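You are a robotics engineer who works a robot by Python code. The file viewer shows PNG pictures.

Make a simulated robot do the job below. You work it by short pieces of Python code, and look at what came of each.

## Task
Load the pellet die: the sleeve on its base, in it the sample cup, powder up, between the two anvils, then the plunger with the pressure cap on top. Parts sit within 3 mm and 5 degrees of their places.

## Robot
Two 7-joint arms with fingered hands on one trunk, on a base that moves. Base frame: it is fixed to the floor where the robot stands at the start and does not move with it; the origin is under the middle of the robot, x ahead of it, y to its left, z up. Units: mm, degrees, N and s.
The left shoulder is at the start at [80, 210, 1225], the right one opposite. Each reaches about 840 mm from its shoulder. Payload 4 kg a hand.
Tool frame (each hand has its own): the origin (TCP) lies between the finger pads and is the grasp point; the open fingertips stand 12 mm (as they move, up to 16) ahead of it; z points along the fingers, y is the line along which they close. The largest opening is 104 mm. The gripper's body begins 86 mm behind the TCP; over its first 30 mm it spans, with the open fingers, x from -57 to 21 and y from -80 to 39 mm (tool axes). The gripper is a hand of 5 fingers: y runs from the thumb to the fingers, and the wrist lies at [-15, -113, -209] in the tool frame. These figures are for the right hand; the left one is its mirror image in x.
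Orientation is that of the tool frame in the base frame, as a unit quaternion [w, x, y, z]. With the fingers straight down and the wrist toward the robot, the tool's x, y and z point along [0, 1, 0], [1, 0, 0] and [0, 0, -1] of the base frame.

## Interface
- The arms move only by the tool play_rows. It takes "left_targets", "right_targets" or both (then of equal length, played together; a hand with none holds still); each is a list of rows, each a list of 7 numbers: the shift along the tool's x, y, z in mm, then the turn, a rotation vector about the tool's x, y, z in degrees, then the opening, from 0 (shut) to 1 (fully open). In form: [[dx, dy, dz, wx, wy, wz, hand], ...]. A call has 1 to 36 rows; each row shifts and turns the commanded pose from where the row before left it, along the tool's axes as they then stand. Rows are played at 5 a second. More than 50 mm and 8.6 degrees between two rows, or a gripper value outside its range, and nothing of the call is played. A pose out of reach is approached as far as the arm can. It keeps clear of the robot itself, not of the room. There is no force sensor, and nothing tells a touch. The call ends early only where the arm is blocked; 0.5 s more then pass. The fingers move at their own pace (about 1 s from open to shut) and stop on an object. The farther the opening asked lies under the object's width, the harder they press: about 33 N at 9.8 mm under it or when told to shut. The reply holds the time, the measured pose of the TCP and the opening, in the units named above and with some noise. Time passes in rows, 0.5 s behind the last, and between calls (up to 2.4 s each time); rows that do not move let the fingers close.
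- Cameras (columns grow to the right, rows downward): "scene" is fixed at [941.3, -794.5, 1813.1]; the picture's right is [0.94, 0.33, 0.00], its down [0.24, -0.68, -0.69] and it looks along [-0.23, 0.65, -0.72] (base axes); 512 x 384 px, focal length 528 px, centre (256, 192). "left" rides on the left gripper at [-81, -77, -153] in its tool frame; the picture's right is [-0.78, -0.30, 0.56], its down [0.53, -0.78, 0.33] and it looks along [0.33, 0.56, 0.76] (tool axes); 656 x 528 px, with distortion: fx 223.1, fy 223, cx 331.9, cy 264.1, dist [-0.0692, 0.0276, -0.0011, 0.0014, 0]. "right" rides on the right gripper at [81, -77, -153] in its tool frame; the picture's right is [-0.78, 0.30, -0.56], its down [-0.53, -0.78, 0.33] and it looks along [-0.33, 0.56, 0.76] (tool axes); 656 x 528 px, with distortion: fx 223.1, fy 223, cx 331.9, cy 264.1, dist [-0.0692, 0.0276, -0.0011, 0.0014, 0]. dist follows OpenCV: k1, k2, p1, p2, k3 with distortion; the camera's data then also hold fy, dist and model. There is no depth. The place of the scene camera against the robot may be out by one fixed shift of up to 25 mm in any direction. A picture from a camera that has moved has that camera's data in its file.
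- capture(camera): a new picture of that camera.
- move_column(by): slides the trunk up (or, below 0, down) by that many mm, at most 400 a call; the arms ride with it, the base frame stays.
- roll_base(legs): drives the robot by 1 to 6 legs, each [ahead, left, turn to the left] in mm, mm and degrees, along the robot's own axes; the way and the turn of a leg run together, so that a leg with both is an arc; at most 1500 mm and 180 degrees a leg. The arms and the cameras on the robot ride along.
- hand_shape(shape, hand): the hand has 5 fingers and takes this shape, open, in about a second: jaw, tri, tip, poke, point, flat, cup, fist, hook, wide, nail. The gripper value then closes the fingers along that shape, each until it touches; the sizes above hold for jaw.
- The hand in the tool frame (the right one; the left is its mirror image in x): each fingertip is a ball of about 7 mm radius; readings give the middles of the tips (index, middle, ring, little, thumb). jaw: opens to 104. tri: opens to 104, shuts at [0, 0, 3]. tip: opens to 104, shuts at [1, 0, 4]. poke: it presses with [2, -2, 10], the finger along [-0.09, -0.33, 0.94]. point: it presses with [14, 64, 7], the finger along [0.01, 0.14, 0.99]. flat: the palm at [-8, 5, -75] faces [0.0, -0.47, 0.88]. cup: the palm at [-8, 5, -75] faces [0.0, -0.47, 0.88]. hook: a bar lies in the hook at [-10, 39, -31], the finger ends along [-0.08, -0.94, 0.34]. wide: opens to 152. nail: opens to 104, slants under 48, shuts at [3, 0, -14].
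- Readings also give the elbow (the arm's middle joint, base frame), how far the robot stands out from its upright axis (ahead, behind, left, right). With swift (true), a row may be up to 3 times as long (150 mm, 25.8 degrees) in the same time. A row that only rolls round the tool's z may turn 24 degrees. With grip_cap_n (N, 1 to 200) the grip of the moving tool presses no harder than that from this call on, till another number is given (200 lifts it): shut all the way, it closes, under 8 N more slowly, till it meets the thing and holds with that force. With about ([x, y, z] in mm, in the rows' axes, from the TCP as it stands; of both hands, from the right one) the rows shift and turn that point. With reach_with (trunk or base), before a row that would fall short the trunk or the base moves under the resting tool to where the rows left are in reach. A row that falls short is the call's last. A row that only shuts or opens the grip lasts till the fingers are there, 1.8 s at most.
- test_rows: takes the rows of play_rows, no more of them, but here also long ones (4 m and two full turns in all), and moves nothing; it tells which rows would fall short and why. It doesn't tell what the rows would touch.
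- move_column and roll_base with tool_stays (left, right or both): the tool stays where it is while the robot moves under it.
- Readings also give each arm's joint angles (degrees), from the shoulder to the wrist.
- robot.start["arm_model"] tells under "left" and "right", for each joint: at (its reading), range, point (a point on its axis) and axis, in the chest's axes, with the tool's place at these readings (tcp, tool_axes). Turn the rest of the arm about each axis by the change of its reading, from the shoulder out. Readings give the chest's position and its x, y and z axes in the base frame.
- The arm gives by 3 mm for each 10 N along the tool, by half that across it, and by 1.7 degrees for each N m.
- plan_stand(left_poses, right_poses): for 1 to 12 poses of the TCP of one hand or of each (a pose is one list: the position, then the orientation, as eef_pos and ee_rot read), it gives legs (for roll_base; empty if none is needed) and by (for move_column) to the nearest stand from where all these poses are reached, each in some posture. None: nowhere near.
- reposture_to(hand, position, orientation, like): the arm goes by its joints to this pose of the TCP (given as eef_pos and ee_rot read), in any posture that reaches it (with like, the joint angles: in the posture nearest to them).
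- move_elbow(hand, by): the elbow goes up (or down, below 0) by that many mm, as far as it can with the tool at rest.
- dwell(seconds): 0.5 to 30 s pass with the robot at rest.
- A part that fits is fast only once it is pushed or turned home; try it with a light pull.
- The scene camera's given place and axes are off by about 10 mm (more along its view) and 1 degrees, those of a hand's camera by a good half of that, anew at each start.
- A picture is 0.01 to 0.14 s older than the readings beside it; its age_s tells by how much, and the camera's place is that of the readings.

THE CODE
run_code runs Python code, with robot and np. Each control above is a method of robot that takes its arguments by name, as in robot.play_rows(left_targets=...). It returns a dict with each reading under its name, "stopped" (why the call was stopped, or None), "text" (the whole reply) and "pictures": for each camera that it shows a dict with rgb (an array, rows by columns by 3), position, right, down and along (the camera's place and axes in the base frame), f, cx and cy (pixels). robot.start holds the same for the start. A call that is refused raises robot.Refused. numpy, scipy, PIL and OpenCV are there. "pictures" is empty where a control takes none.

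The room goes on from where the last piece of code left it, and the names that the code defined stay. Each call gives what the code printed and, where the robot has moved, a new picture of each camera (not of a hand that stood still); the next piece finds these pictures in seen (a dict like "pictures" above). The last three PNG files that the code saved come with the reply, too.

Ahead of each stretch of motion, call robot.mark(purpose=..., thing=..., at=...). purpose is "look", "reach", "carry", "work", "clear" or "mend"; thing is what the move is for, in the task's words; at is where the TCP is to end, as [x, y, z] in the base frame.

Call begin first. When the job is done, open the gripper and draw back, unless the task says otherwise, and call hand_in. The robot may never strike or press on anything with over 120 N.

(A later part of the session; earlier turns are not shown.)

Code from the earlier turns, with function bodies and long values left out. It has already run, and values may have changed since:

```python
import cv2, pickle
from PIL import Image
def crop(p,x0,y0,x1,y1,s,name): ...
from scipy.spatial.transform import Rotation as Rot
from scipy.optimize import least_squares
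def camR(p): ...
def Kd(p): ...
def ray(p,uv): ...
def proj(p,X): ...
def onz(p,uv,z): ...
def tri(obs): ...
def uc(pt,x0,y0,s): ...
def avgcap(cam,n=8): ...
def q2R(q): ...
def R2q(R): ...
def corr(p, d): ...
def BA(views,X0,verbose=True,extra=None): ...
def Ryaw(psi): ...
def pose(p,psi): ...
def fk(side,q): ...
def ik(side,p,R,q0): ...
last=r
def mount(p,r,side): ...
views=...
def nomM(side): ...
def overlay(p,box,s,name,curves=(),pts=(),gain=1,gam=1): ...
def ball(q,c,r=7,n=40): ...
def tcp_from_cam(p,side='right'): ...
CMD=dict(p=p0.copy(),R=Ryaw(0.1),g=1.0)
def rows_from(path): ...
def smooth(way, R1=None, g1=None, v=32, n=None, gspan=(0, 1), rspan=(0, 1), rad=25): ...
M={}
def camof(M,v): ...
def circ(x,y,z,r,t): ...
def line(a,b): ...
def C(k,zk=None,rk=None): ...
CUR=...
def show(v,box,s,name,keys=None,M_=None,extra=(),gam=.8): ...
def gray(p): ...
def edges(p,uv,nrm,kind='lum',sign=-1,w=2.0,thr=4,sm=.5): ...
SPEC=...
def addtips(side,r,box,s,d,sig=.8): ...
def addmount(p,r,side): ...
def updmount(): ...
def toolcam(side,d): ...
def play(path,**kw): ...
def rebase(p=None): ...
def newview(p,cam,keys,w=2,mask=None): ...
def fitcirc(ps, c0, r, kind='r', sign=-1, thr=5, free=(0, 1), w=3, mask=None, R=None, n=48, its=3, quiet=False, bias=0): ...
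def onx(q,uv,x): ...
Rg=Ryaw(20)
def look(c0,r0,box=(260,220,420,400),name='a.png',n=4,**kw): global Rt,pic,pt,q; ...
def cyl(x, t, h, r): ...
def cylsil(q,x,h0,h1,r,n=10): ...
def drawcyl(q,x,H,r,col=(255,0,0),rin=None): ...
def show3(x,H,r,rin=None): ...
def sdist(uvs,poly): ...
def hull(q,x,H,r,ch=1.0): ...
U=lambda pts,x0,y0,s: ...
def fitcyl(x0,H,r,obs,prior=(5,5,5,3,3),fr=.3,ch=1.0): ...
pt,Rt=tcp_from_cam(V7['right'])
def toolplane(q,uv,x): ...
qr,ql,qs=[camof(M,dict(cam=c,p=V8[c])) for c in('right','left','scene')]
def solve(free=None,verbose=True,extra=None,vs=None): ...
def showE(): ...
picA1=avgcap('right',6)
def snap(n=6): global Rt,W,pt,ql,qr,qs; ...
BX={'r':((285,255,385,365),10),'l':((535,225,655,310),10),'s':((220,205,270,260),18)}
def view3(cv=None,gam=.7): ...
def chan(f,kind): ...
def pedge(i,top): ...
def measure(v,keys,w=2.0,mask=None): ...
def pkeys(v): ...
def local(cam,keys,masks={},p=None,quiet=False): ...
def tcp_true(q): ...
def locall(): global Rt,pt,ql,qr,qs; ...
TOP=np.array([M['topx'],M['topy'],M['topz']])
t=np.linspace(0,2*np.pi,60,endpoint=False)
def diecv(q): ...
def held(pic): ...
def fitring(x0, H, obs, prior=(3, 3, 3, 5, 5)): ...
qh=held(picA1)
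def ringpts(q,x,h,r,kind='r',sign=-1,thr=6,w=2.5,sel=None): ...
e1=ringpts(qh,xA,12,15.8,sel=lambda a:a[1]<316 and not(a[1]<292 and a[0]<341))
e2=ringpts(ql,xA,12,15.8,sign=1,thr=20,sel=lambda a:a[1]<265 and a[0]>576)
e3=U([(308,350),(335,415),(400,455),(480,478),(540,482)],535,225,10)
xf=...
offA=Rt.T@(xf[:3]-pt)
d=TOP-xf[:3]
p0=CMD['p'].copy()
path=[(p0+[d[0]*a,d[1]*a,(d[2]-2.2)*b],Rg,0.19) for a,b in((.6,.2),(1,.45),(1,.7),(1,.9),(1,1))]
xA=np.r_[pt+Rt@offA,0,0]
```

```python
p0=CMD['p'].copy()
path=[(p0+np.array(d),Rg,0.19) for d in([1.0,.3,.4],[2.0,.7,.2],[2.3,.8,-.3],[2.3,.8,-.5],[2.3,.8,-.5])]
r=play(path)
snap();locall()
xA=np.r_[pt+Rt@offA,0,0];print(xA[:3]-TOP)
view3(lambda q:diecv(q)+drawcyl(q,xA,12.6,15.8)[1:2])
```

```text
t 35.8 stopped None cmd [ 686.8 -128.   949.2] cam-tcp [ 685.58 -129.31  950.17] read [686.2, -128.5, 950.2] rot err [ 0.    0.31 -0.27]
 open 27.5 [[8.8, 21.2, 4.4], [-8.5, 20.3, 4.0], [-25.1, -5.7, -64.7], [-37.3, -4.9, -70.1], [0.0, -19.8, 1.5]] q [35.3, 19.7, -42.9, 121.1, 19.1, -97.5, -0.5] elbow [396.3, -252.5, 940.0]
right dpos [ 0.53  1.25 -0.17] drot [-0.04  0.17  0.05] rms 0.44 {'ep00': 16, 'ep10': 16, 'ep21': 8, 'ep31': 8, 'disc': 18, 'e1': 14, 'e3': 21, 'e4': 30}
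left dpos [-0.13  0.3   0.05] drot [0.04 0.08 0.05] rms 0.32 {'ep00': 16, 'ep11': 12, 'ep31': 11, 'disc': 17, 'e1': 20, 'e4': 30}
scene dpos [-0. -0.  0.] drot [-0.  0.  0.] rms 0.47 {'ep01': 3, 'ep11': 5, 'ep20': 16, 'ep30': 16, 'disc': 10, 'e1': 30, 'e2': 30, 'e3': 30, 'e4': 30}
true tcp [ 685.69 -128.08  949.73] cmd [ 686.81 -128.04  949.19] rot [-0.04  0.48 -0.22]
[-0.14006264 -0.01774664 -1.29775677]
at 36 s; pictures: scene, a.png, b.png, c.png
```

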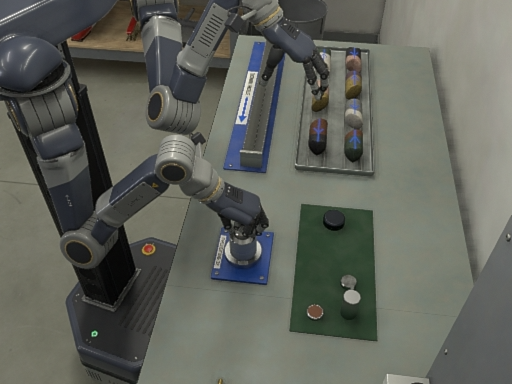

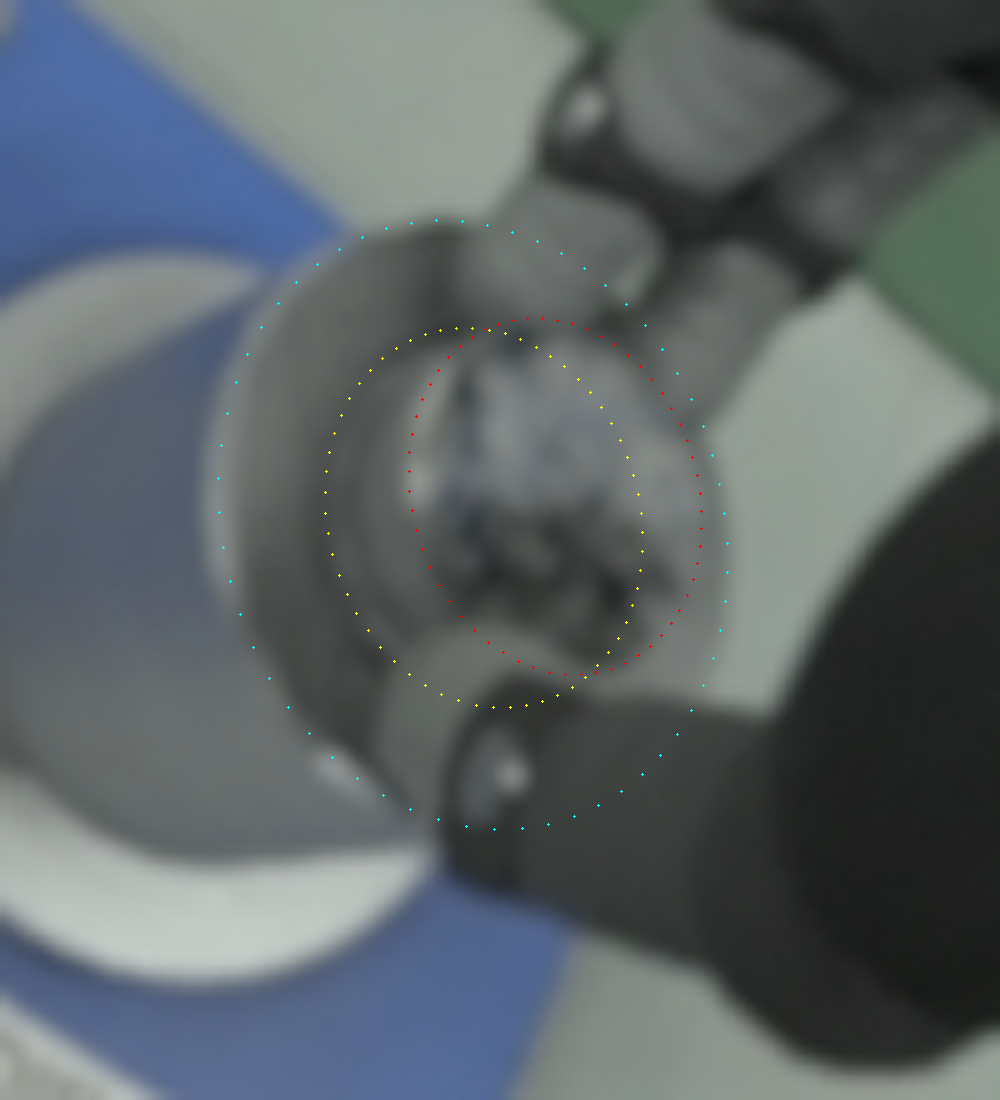

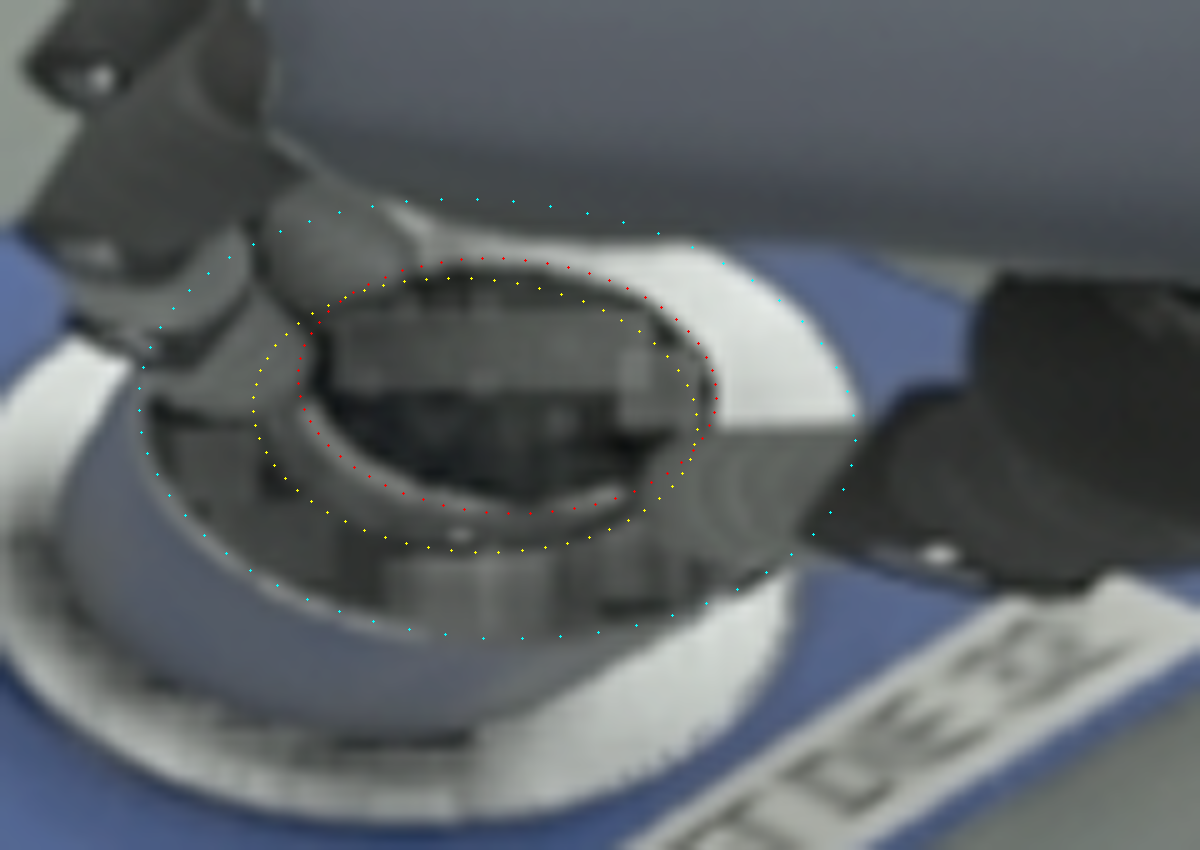

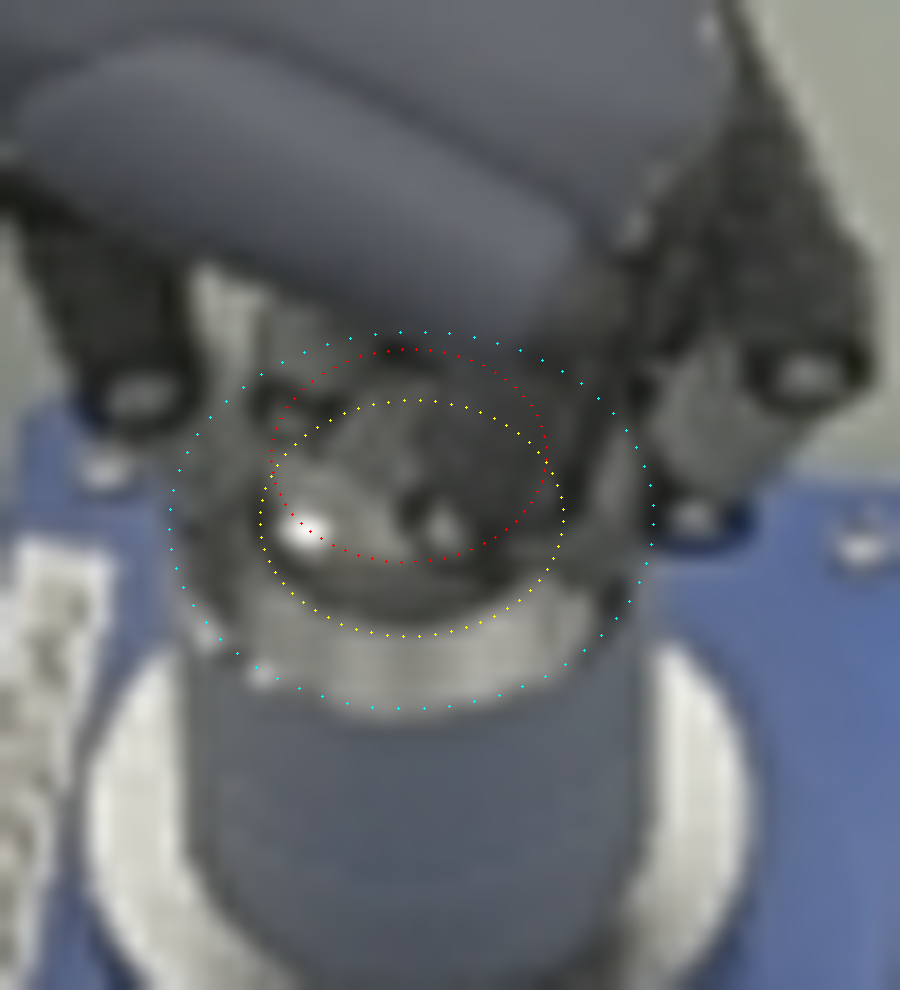

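```python
p0=CMD['p']+[0,0,-0.9]
robot.mark(purpose='clear',thing='first anvil',at=p0.tolist())
r=play([(p0,Rg,0.19),(p0,Rg,0.19),(p0,Rg,0.42)])
snap();locall()
view3(lambda q:diecv(q)+[(proj(q,circ(TOP[0],TOP[1],M['bossz']+12.6,15.8,t)),(255,0,0))])
```

```text
t 37.7 stopped None cmd [ 686.8 -128.   948.3] cam-tcp [ 686.26 -128.43  948.48] read [685.8, -127.6, 948.2] rot err [-0.05  0.28 -0.25]
 open 46.6 [[8.1, 29.7, 3.6], [-8.0, 31.3, 4.2], [-24.9, -6.4, -57.6], [-35.5, -9.1, -62.4], [0.2, -30.6, 2.9]] q [35.4, 19.5, -43.0, 121.1, 19.0, -97.3, -0.7] elbow [392.0, -250.0, 937.0]
right dpos [0.25 0.26 0.45] drot [-0.04  0.24  0.  ] rms 0.46 {'ep00': 16, 'ep10': 16, 'ep21': 6, 'ep31': 8, 'disc': 18, 'e1': 14, 'e3': 21, 'e4': 30}
left dpos [-0.21  0.39  0.07] drot [0.03 0.06 0.05] rms 0.33 {'ep00': 16, 'ep11': 12, 'ep31': 10, 'disc': 18, 'e1': 20, 'e4': 30}
scene dpos [-0.  0.  0.] drot [-0.  0.  0.] rms 0.5 {'ep11': 7, 'ep20': 16, 'ep30': 16, 'disc': 9, 'e1': 30, 'e2': 30, 'e3': 30, 'e4': 30}
true tcp [ 685.87 -128.27  948.52] cmd [ 686.81 -128.04  948.29] rot [-0.09  0.52 -0.25]
at 38 s; pictures: scene, right, a.png, b.png, c.png
```

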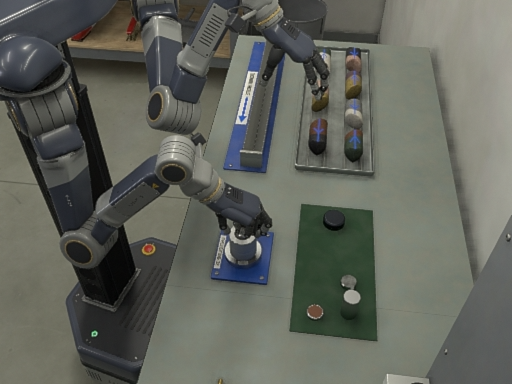

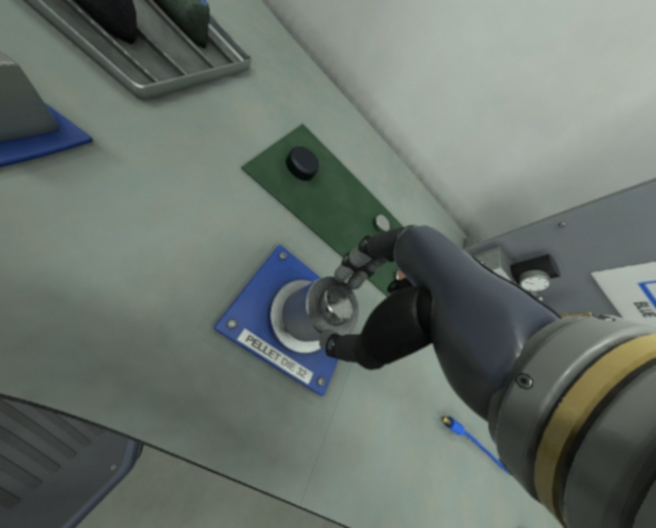

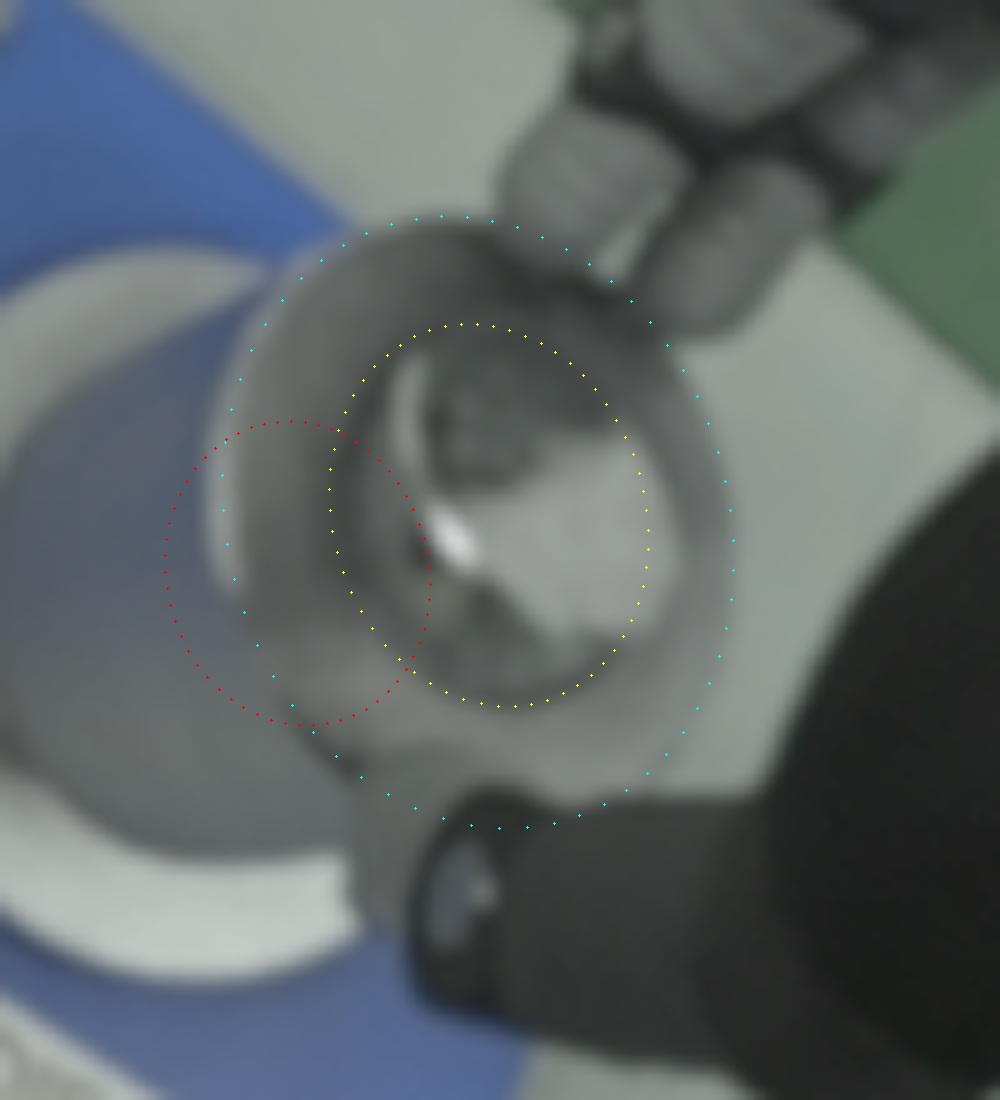

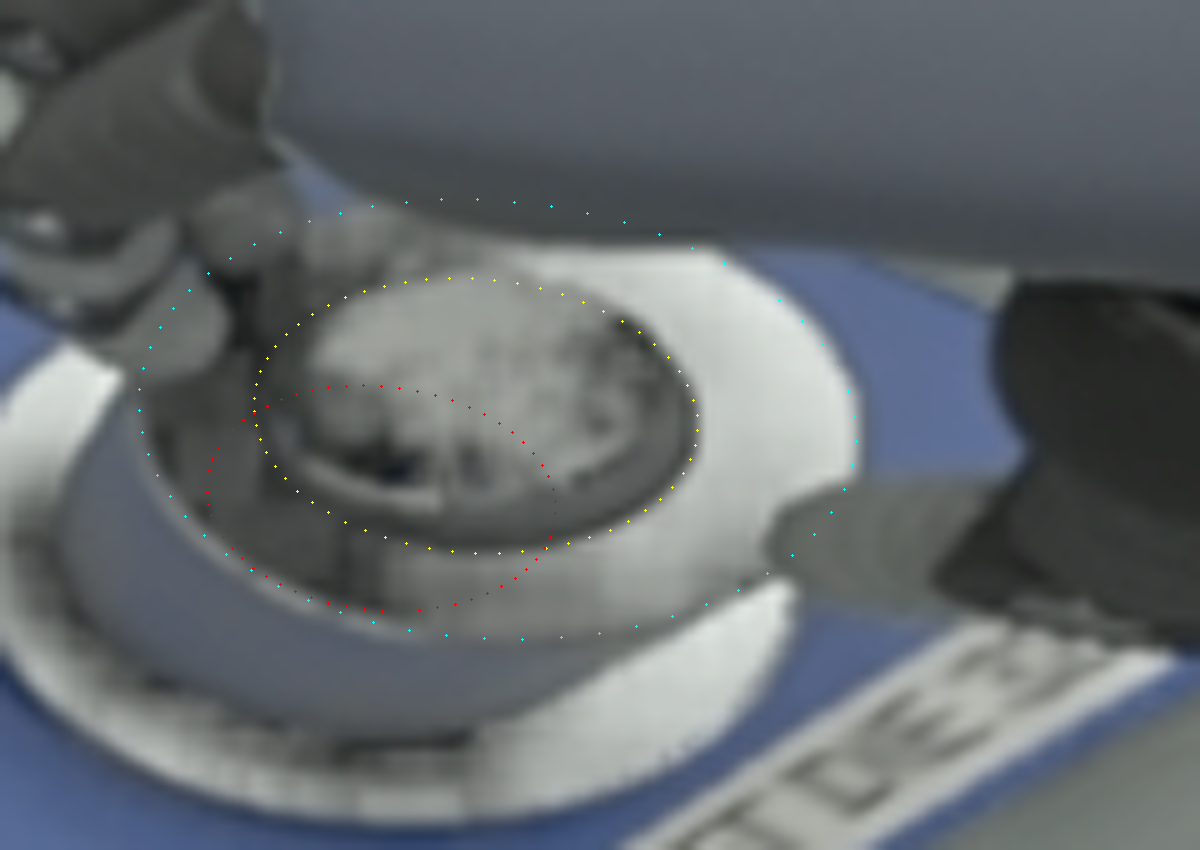

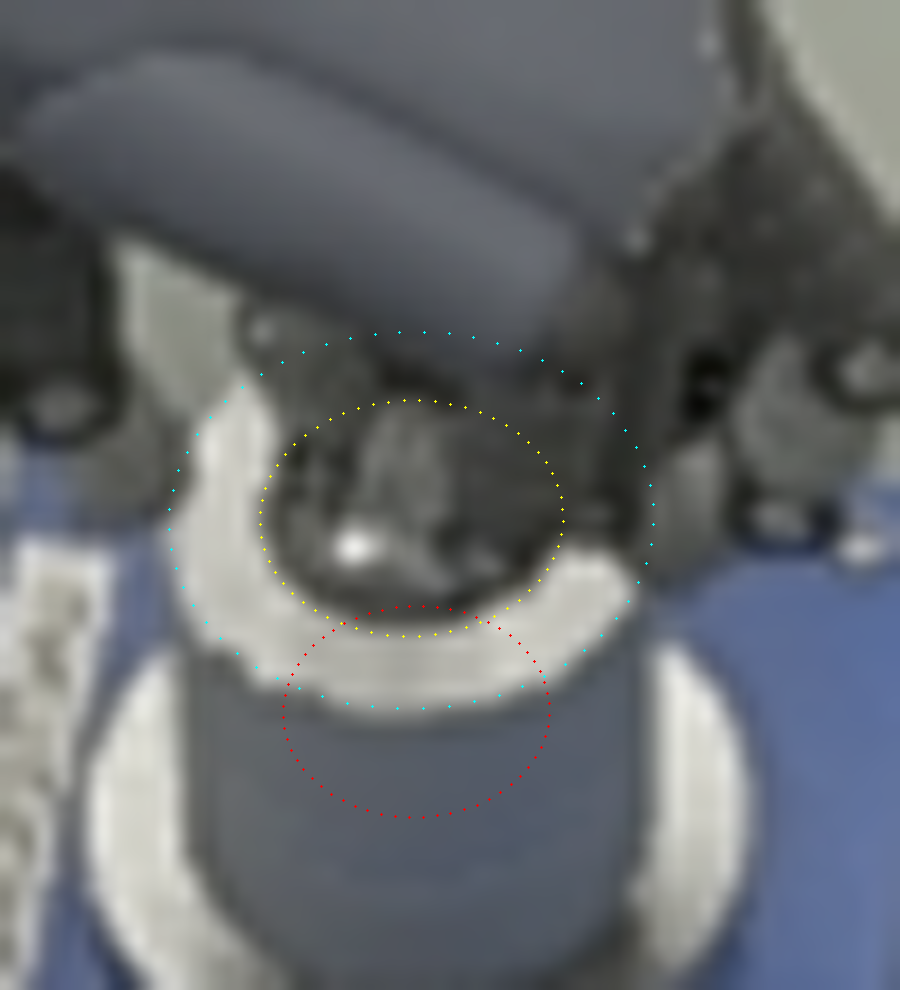

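```python
def enh(q,box,s,name,cv=(),lo=30,hi=190,sharp=0):
    x0,y0,x1,y1=box;f=q['f32']
    if sharp: f=f+sharp*(f-cv2.GaussianBlur(f,(0,0),1.3))
    p=dict(q);p['rgb']=np.clip((f-lo)/(hi-lo)*255,0,255).astype(np.uint8)
    return overlay(p,box,s,name,cv)
W2={c:avgcap(c,16) for c in('right','left')}
for q,c in((qr,'right'),(ql,'left')): q['f32']=W2[c]['f32'];q['rgb']=W2[c]['rgb']
enh(qr,(310,280,362,332),20,'a.png',lo=20,hi=150,sharp=1.5);enh(ql,(555,243,612,288),20,'b.png',lo=20,hi=190,sharp=.5);enh(qs,(228,218,258,246),32,'c.png',lo=10,hi=140);
```

```text
at 38 s; pictures: a.png, b.png, c.png
```

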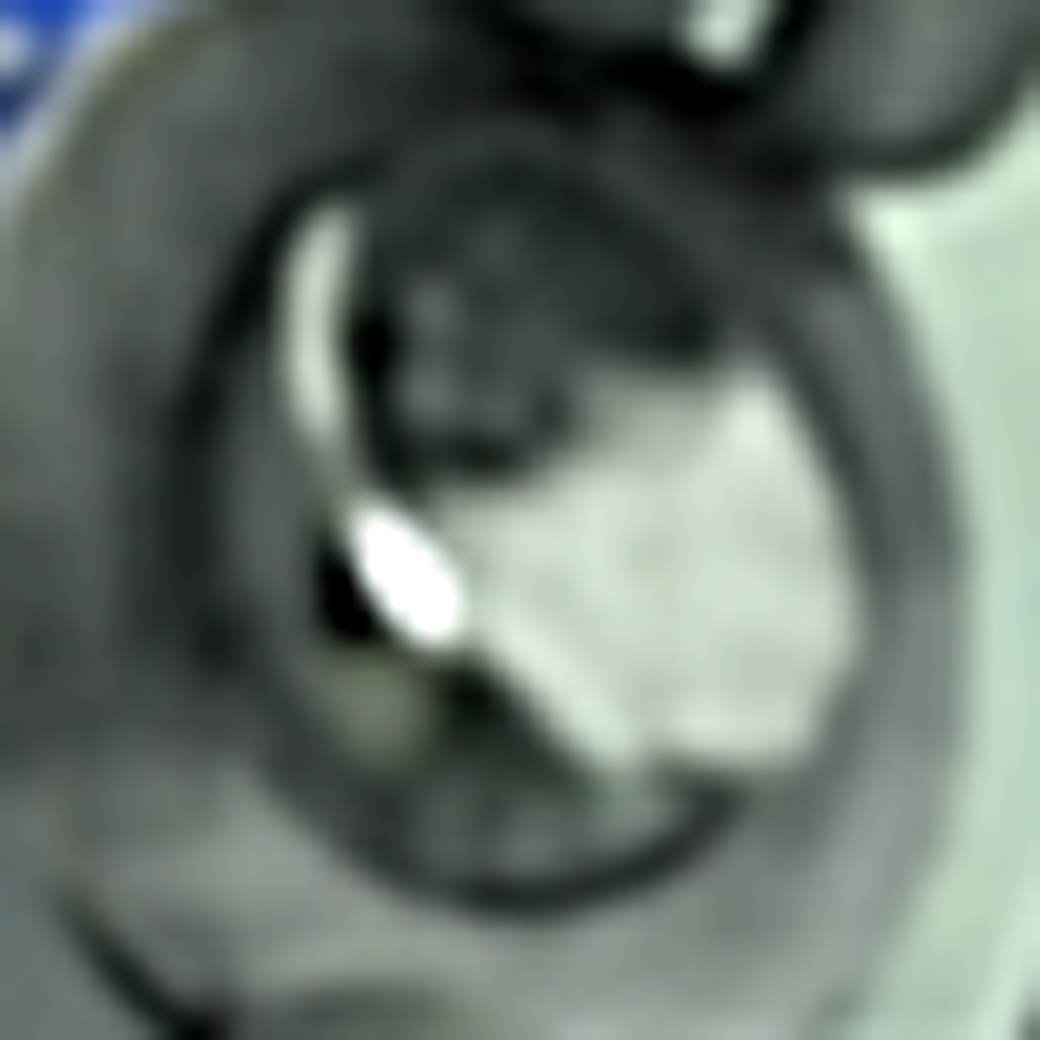

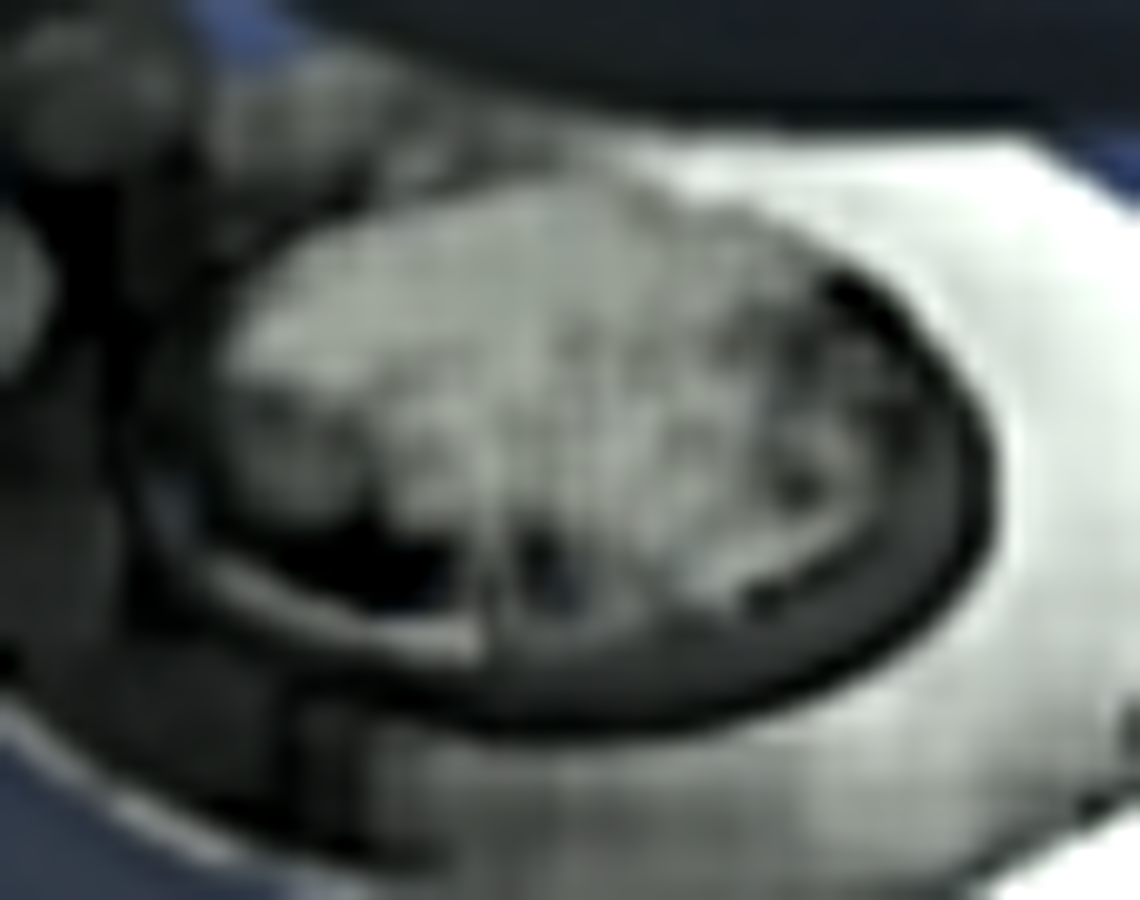

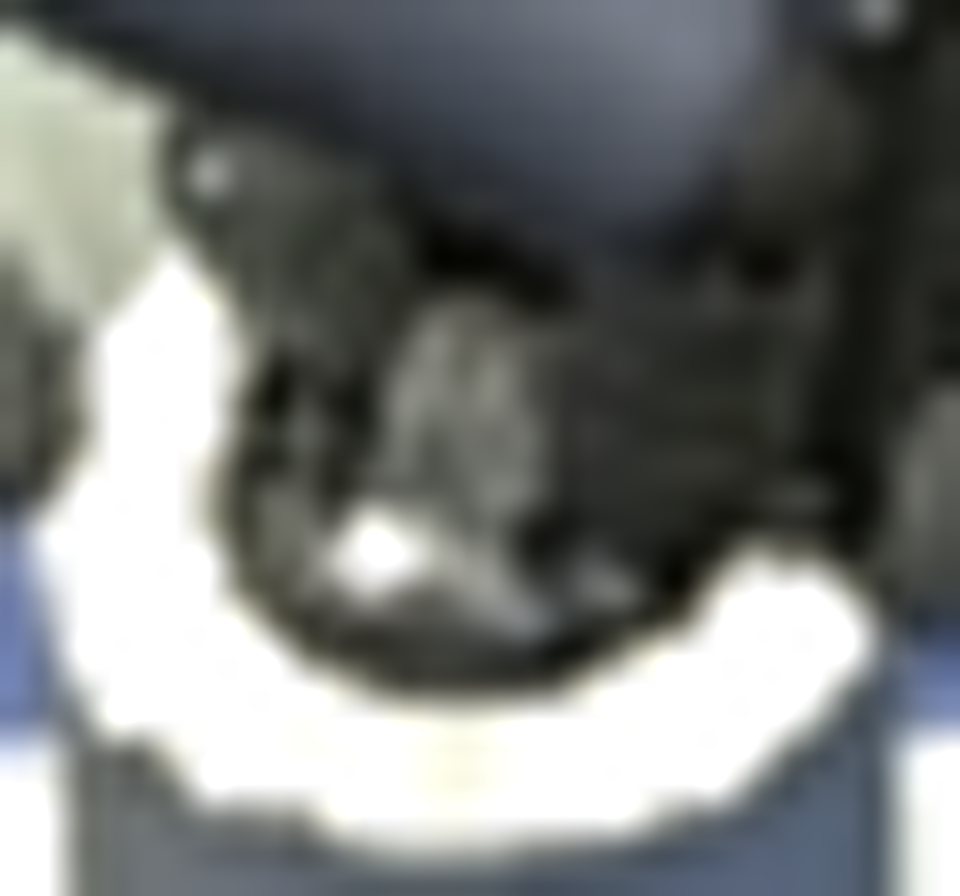

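```python
er=U([(335,210),(312,290),(315,400),(385,540),(440,620),(540,700),(620,760),(740,765),(815,735),(862,620),(835,480),(775,370),(620,200),(500,135)],310,280,20)
el=U([(210,565),(280,610),(370,640),(470,648),(600,640),(740,595),(850,530),(905,430),(860,310),(700,205),(580,175),(330,225),(200,330)],555,243,20)
xf=fitring(np.r_[TOP+[0,0,-5],-5,20],12.6,[(qr,er,15.4,12.2,.6),(ql,el,15.4,12.2,.6)],prior=(6,6,6,20,20))
Rf=Rot.from_rotvec(np.radians([xf[3],xf[4],0])).as_matrix();print('normal',Rf[:,2],'top centre',xf[:3]+12.6*Rf[:,2]-TOP,'normal in tool',Rt.T@Rf[:,2])
enh(qr,(310,280,362,332),20,'a.png',diecv(qr)+drawcyl(qr,xf,12.6,15.8),lo=20,hi=150,sharp=1.5);enh(ql,(555,243,612,288),20,'b.png',diecv(ql)+drawcyl(ql,xf,12.6,15.8),lo=20,hi=190,sharp=.5);
```

```text
fit [ 685.41 -128.17  933.05   -8.59   17.92] sd [0.52 0.57 0.74 1.85 1.24] rms 0.87 | tool [ 0.23 -0.26 15.47] | off bore [-1.36 -0.64 -4.77]
normal [0.30649801 0.14697117 0.94045651] top centre [2.50248072 1.2126728  7.08092161] normal in tool [ 0.03623799  0.32957194 -0.94343476]
at 38 s; pictures: a.png, b.png
```

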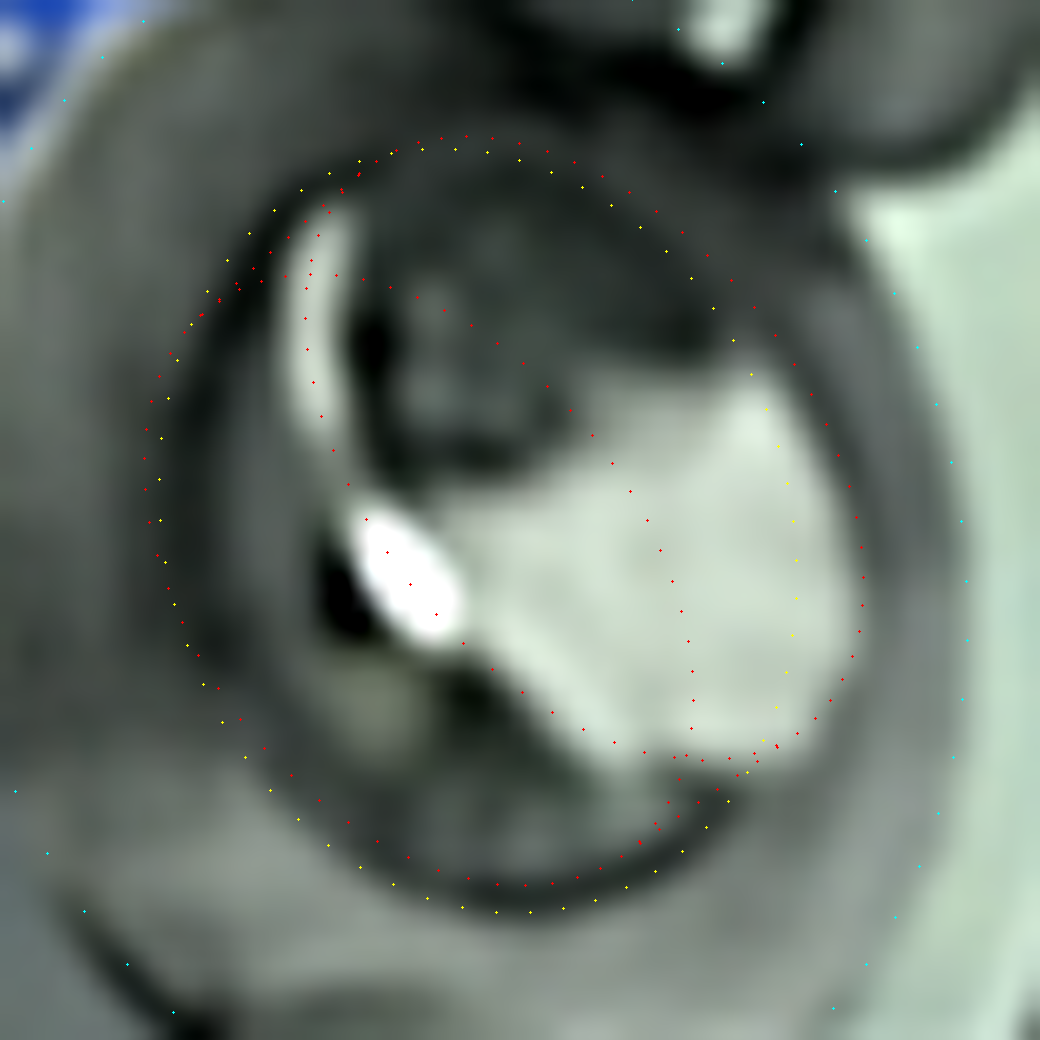

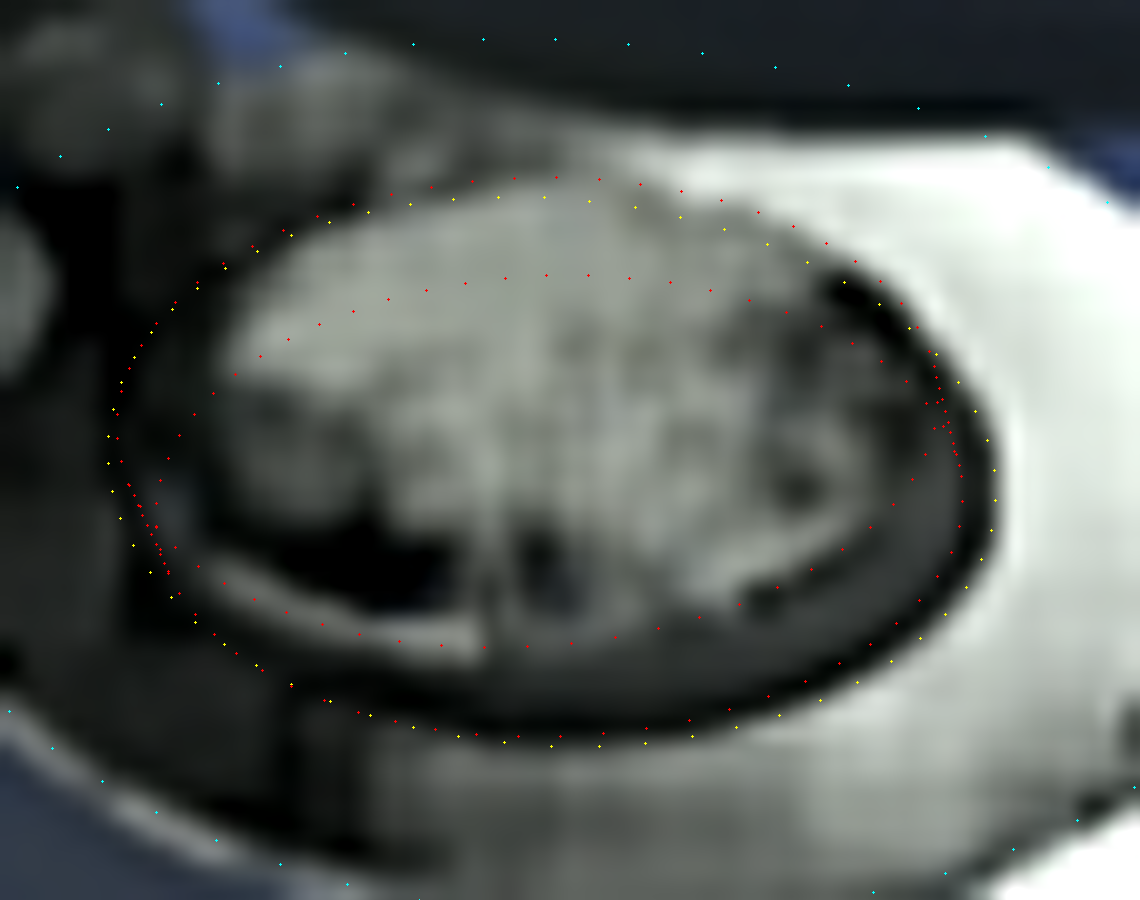

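```python
nA=Rf[:,2].copy();Tc=xf[:3]+12.6*nA;xTilt=xf.copy()
azi=np.degrees(np.arctan2(nA[1],nA[0]));print(azi)
err=pt-CMD['p'];print('err',err)
for psi in(azi-88,azi+88):
    R1=Ryaw(psi);tg=np.r_[Tc[:2],948.7]-R1@[0,.8,0]-err
    path=smooth([CMD['p']+[1,.5,6],tg],R1,0.42,rad=4)
    print(psi,len(path),robot.test_rows(right_targets=rows_from(path))['text'])
    q_,e_,el_=ik('right',tg-np.array(last['chest position']),R1,np.array(last['right_joint angles']));print(q_.round(),e_,(el_+last['chest position']).round())
print(last['left_elbow'],last['left_eef_pos'])
```

```text
25.61853453512318
err [-0.94320458 -0.23522453  0.22720062]
-62.38146546487682 18 every row is in reach
right fingertips at the last pose, as now bent (base frame): [[710.0, -148.0, 945.0], [696.0, -157.0, 945.0], [664.0, -132.0, 1007.0], [653.0, -134.0, 1012.0], [675.0, -99.0, 946.0]]
[-81.  64.  85. 104. -92. -74.  45.] 0.00815841869358547 [ 352.   80. 1094.]
113.61853453512319 21 every row is in reach
right fingertips at the last pose, as now bent (base frame): [[671.0, -103.0, 945.0], [685.0, -95.0, 944.0], [715.0, -122.0, 1007.0], [726.0, -120.0, 1012.0], [702.0, -154.0, 946.0]]
[ 46.  74. -86.  82. 110. -85. -80.] 0.006077569449107547 [ 515. -412. 1141.]
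[485.8, -5.5, 1117.7] [711.3, 93.1, 1161.6]
at 38 s; pictures: scene
```

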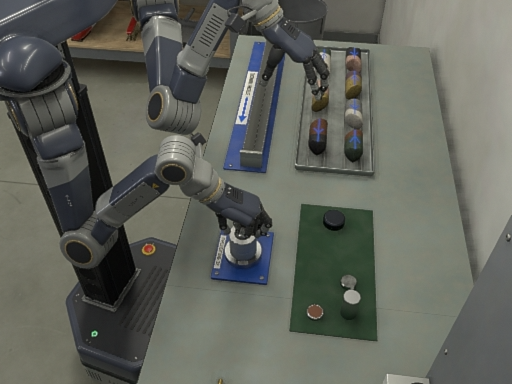

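```python
psiM=azi-88;RM=Ryaw(psiM);tg=np.r_[Tc[:2],950.2]-RM@[0,.8,0]-err
robot.mark(purpose='mend',thing='first anvil',at=tg.tolist())
p0=CMD['p'].copy()
path=smooth([tg],RM,0.42,n=15)
path=[(p+[0,0,5*min(1,np.sin(np.pi*(i+1)/15)*2)],R,g) for i,(p,R,g) in enumerate(path)]
path+=[path[-1]]
r=play(path)
snap()
Image.fromarray(np.hstack([W['right']['rgb'],W['left']['rgb']])).save('a.png')
```

```text
t 43.4 stopped None cmd [ 689.8 -125.4  950. ] cam-tcp [ 689.73 -125.54  949.54] read [688.6, -126.7, 949.7] rot err [-0.08 -0.03  0.09]
 open 45.3 [[8.1, 29.7, 3.6], [-8.8, 29.4, 2.1], [-25.4, -7.0, -55.6], [-36.5, -9.2, -61.6], [0.2, -30.6, 2.9]] q [23.5, 85.0, -100.6, 104.3, 60.1, -111.1, 141.6] elbow [599.6, -328.0, 1202.4]
at 43 s; pictures: scene, right, a.png
```

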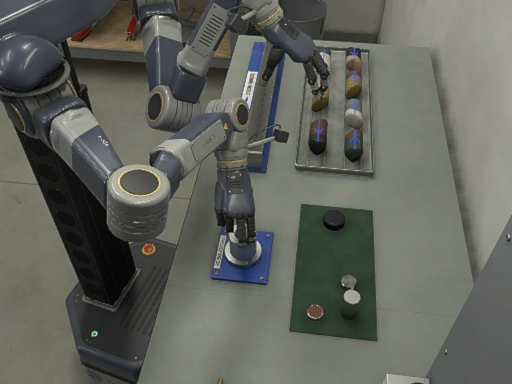

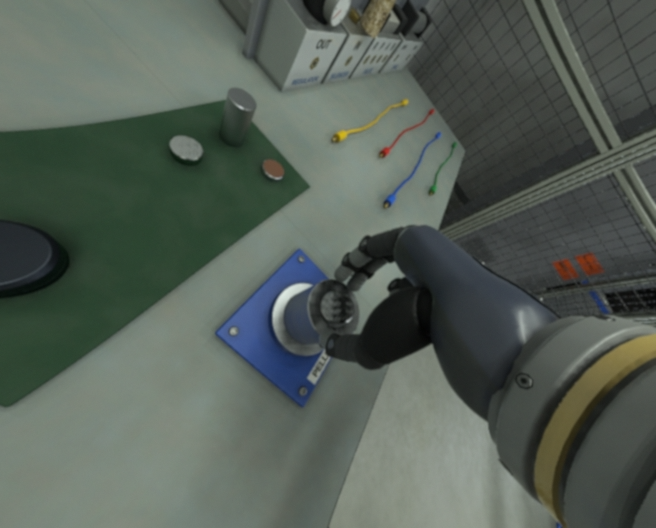

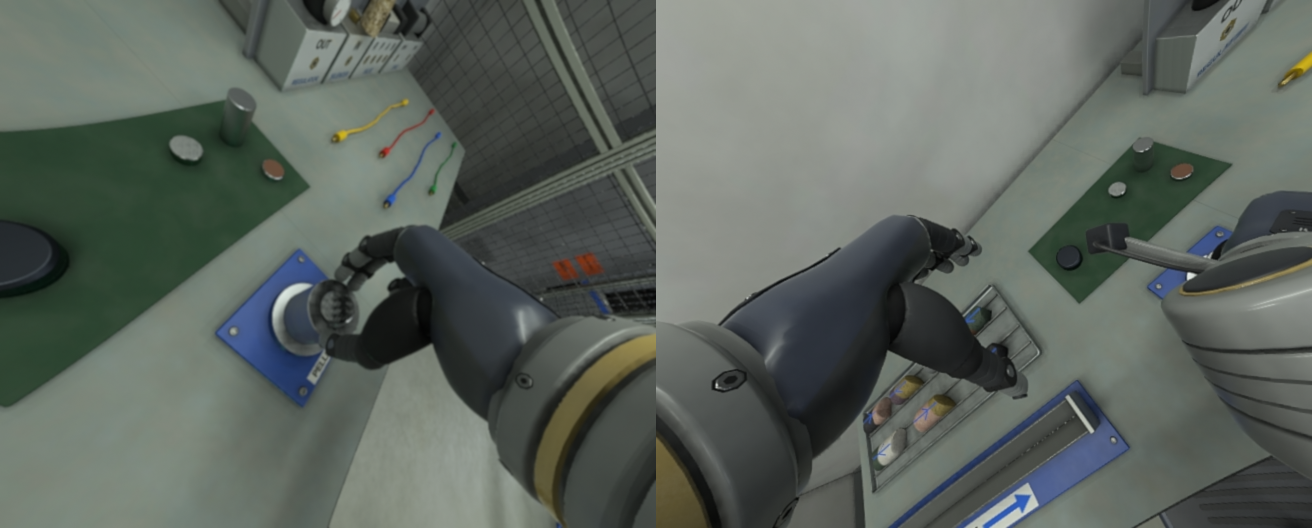

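```python
vM=newview(W['right'],'right',['e1','e2','e3','B','cup'],w=3,mask=lambda a:a[0]>40)
measure(vM,pkeys(vM),w=3);measure(vM,['disc'],w=3,mask=lambda a:a[0]<290 or a[1]>347)
info=solve(verbose=False)
measure(vM,['e1','e2','e3','B','cup'],w=1.5,mask=lambda a:a[0]>40);measure(vM,pkeys(vM),w=1.5)
info=solve();print({k:a for k,a in info.items() if k[0] in(len(views)-1,'tip')});showE()
qr=camof(M,vM);qs=camof(M,dict(cam='scene',p=W['scene']));pt,Rt=tcp_true(qr)
TOPn=np.array([M['topx'],M['topy'],M['topz']]);xTilt[:3]+=TOPn-TOP;Tc+=TOPn-TOP;TOP=TOPn
print('true tcp',pt,'Tc in tool',Rt.T@(Tc-pt),'tcp over top',pt[2]-TOP[2])
W2=avgcap('right',16);qr['f32']=W2['f32']
enh(qr,(300,270,370,345),14,'a.png',diecv(qr)+drawcyl(qr,xTilt,12.6,15.8)[1:2],lo=20,hi=150,sharp=1.);enh(qr,(300,270,370,345),14,'b.png',lo=20,hi=150,sharp=1.);enh(qs,(222,212,266,256),22,'c.png',diecv(qs),lo=10,hi=200);
```

```text
cost 265.5
mz 859.80(1.15), sz 869.06(1.15), bossx 686.82(0.62), bossy -126.96(0.58), bossz 888.26(1.34), bossr 15.50(1.00), capx 848.06(0.97), capy 32.57(0.77), capz 879.88(1.59), capr 23.00(1.00), slvx 901.58(0.82), slvy -52.44(0.58), slvz 916.50(1.09), slvr 28.78(0.15), Ax 868.33(0.80), Ay -145.75(0.65), Az 872.48(1.13), Ar 15.86(0.10), Bx 919.82(0.89), By -120.91(0.67), Bz 872.48(1.13), Br 15.83(0.11), cupx 873.78(0.85), cupy -213.22(0.75), cupz 872.00(1.14), cupr 14.20(0.10), plgx 935.86(0.97), plgy -187.52(0.79), plgz 920.21(1.13), plgr 15.49(0.22), borer 16.32(0.13), borez 916.03(1.08), discr 39.74(0.11), discz 880.59(1.12), scene0 17.37(2.97), scene1 0.78(1.93), scene2 25.73(2.45), scene3 -0.26(0.09), scene4 -0.31(0.15), scene5 -0.54(0.11), right0 -6.46(0.50), right1 -1.78(0.47), right2 -7.87(0.93), right3 -0.41(0.09), right4 -0.33(0.07), right5 -0.32(0.11), left0 -0.48(0.61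), left1 1.13(0.66), left2 10.61(1.04), left3 -0.13(0.11), left4 0.18(0.10), left5 1.03(0.11), bscene -0.11(0.04), bright -0.19(0.05), bleft -0.10(0.04), pa 13.09(0.13), pcx 686.52(0.62), pcy -126.98(0.59), phx 59.98(0.14), phy 69.65(0.17), pz1 865.76(1.15), pz0 863.58(1.17), topx 687.29(0.64), topy -127.30(0.65), topz 937.17(1.22), topr 28.07(0.16), tbr 17.57(0.19), tbz 937.36(1.52)
{(14, 'e1'): (29, 0.03, 0.12), (14, 'e2'): (25, -0.0, 0.2), (14, 'e3'): (18, -0.02, 0.1), (14, 'B'): (32, -0.1, 0.33), (14, 'cup'): (32, -0.0, 0.17), (14, 'ep00'): (16, 0.01, 0.11), (14, 'ep11'): (6, -0.19, 0.52), (14, 'ep21'): (7, 0.15, 0.06), (14, 'ep30'): (16, -0.01, 0.06), (14, 'disc'): (9, -0.08, 0.09), ('tip', 0): array([0.2, 0. ]), ('tip', 1): array([-0. ,  0.6]), ('tip', 2): array([-0.9,  0.3]), ('tip', 3): array([-0.2,  0.6]), ('tip', 4): array([-0.1, -1.5]), ('tip', 5): array([0. , 0.3]), ('tip', 6): array([ 0.7, -0.8])}
v1 right [-0.14  0.68  2.52] [-0.1   0.18 -0.03]
v2 left [0.2  0.35 0.54] [-0.04 -0.01  0.  ]
v3 right [0.32 0.78 0.58] [-0.02 -0.05 -0.04]
v4 left [-0.52 -0.5  -0.53] [0.02 0.03 0.03]
v5 right [ 0.04 -0.27  0.57] [ 0.14 -0.11  0.02]
v6 right [-0.1  -0.67 -0.51] [ 0.18  0.   -0.07]
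v7 right [-0.27 -0.1  -0.32] [ 0.02  0.04 -0.04]
v8 right [-0.36  0.49  1.77] [0.05 0.07 0.01]
v9 left [ 0.37  0.01 -0.5 ] [ 0.01 -0.03 -0.08]
v10 right [-0.1  -0.43 -1.59] [-0.04 -0.02  0.07]
v11 right [-0.07  0.79 -1.72] [ 0.   -0.07  0.09]
v12 left [-0.35  0.3   0.17] [0.03 0.05 0.04]
v14 right [ 0.18 -0.64 -0.32] [ 0.03  0.24 -0.01]
true tcp [ 689.25558531 -126.08225781  949.32705104] Tc in tool [0.49285448 0.25532444 5.0776395 ] tcp over top 12.16053134529352
at 43 s; pictures: a.png, b.png, c.png
```

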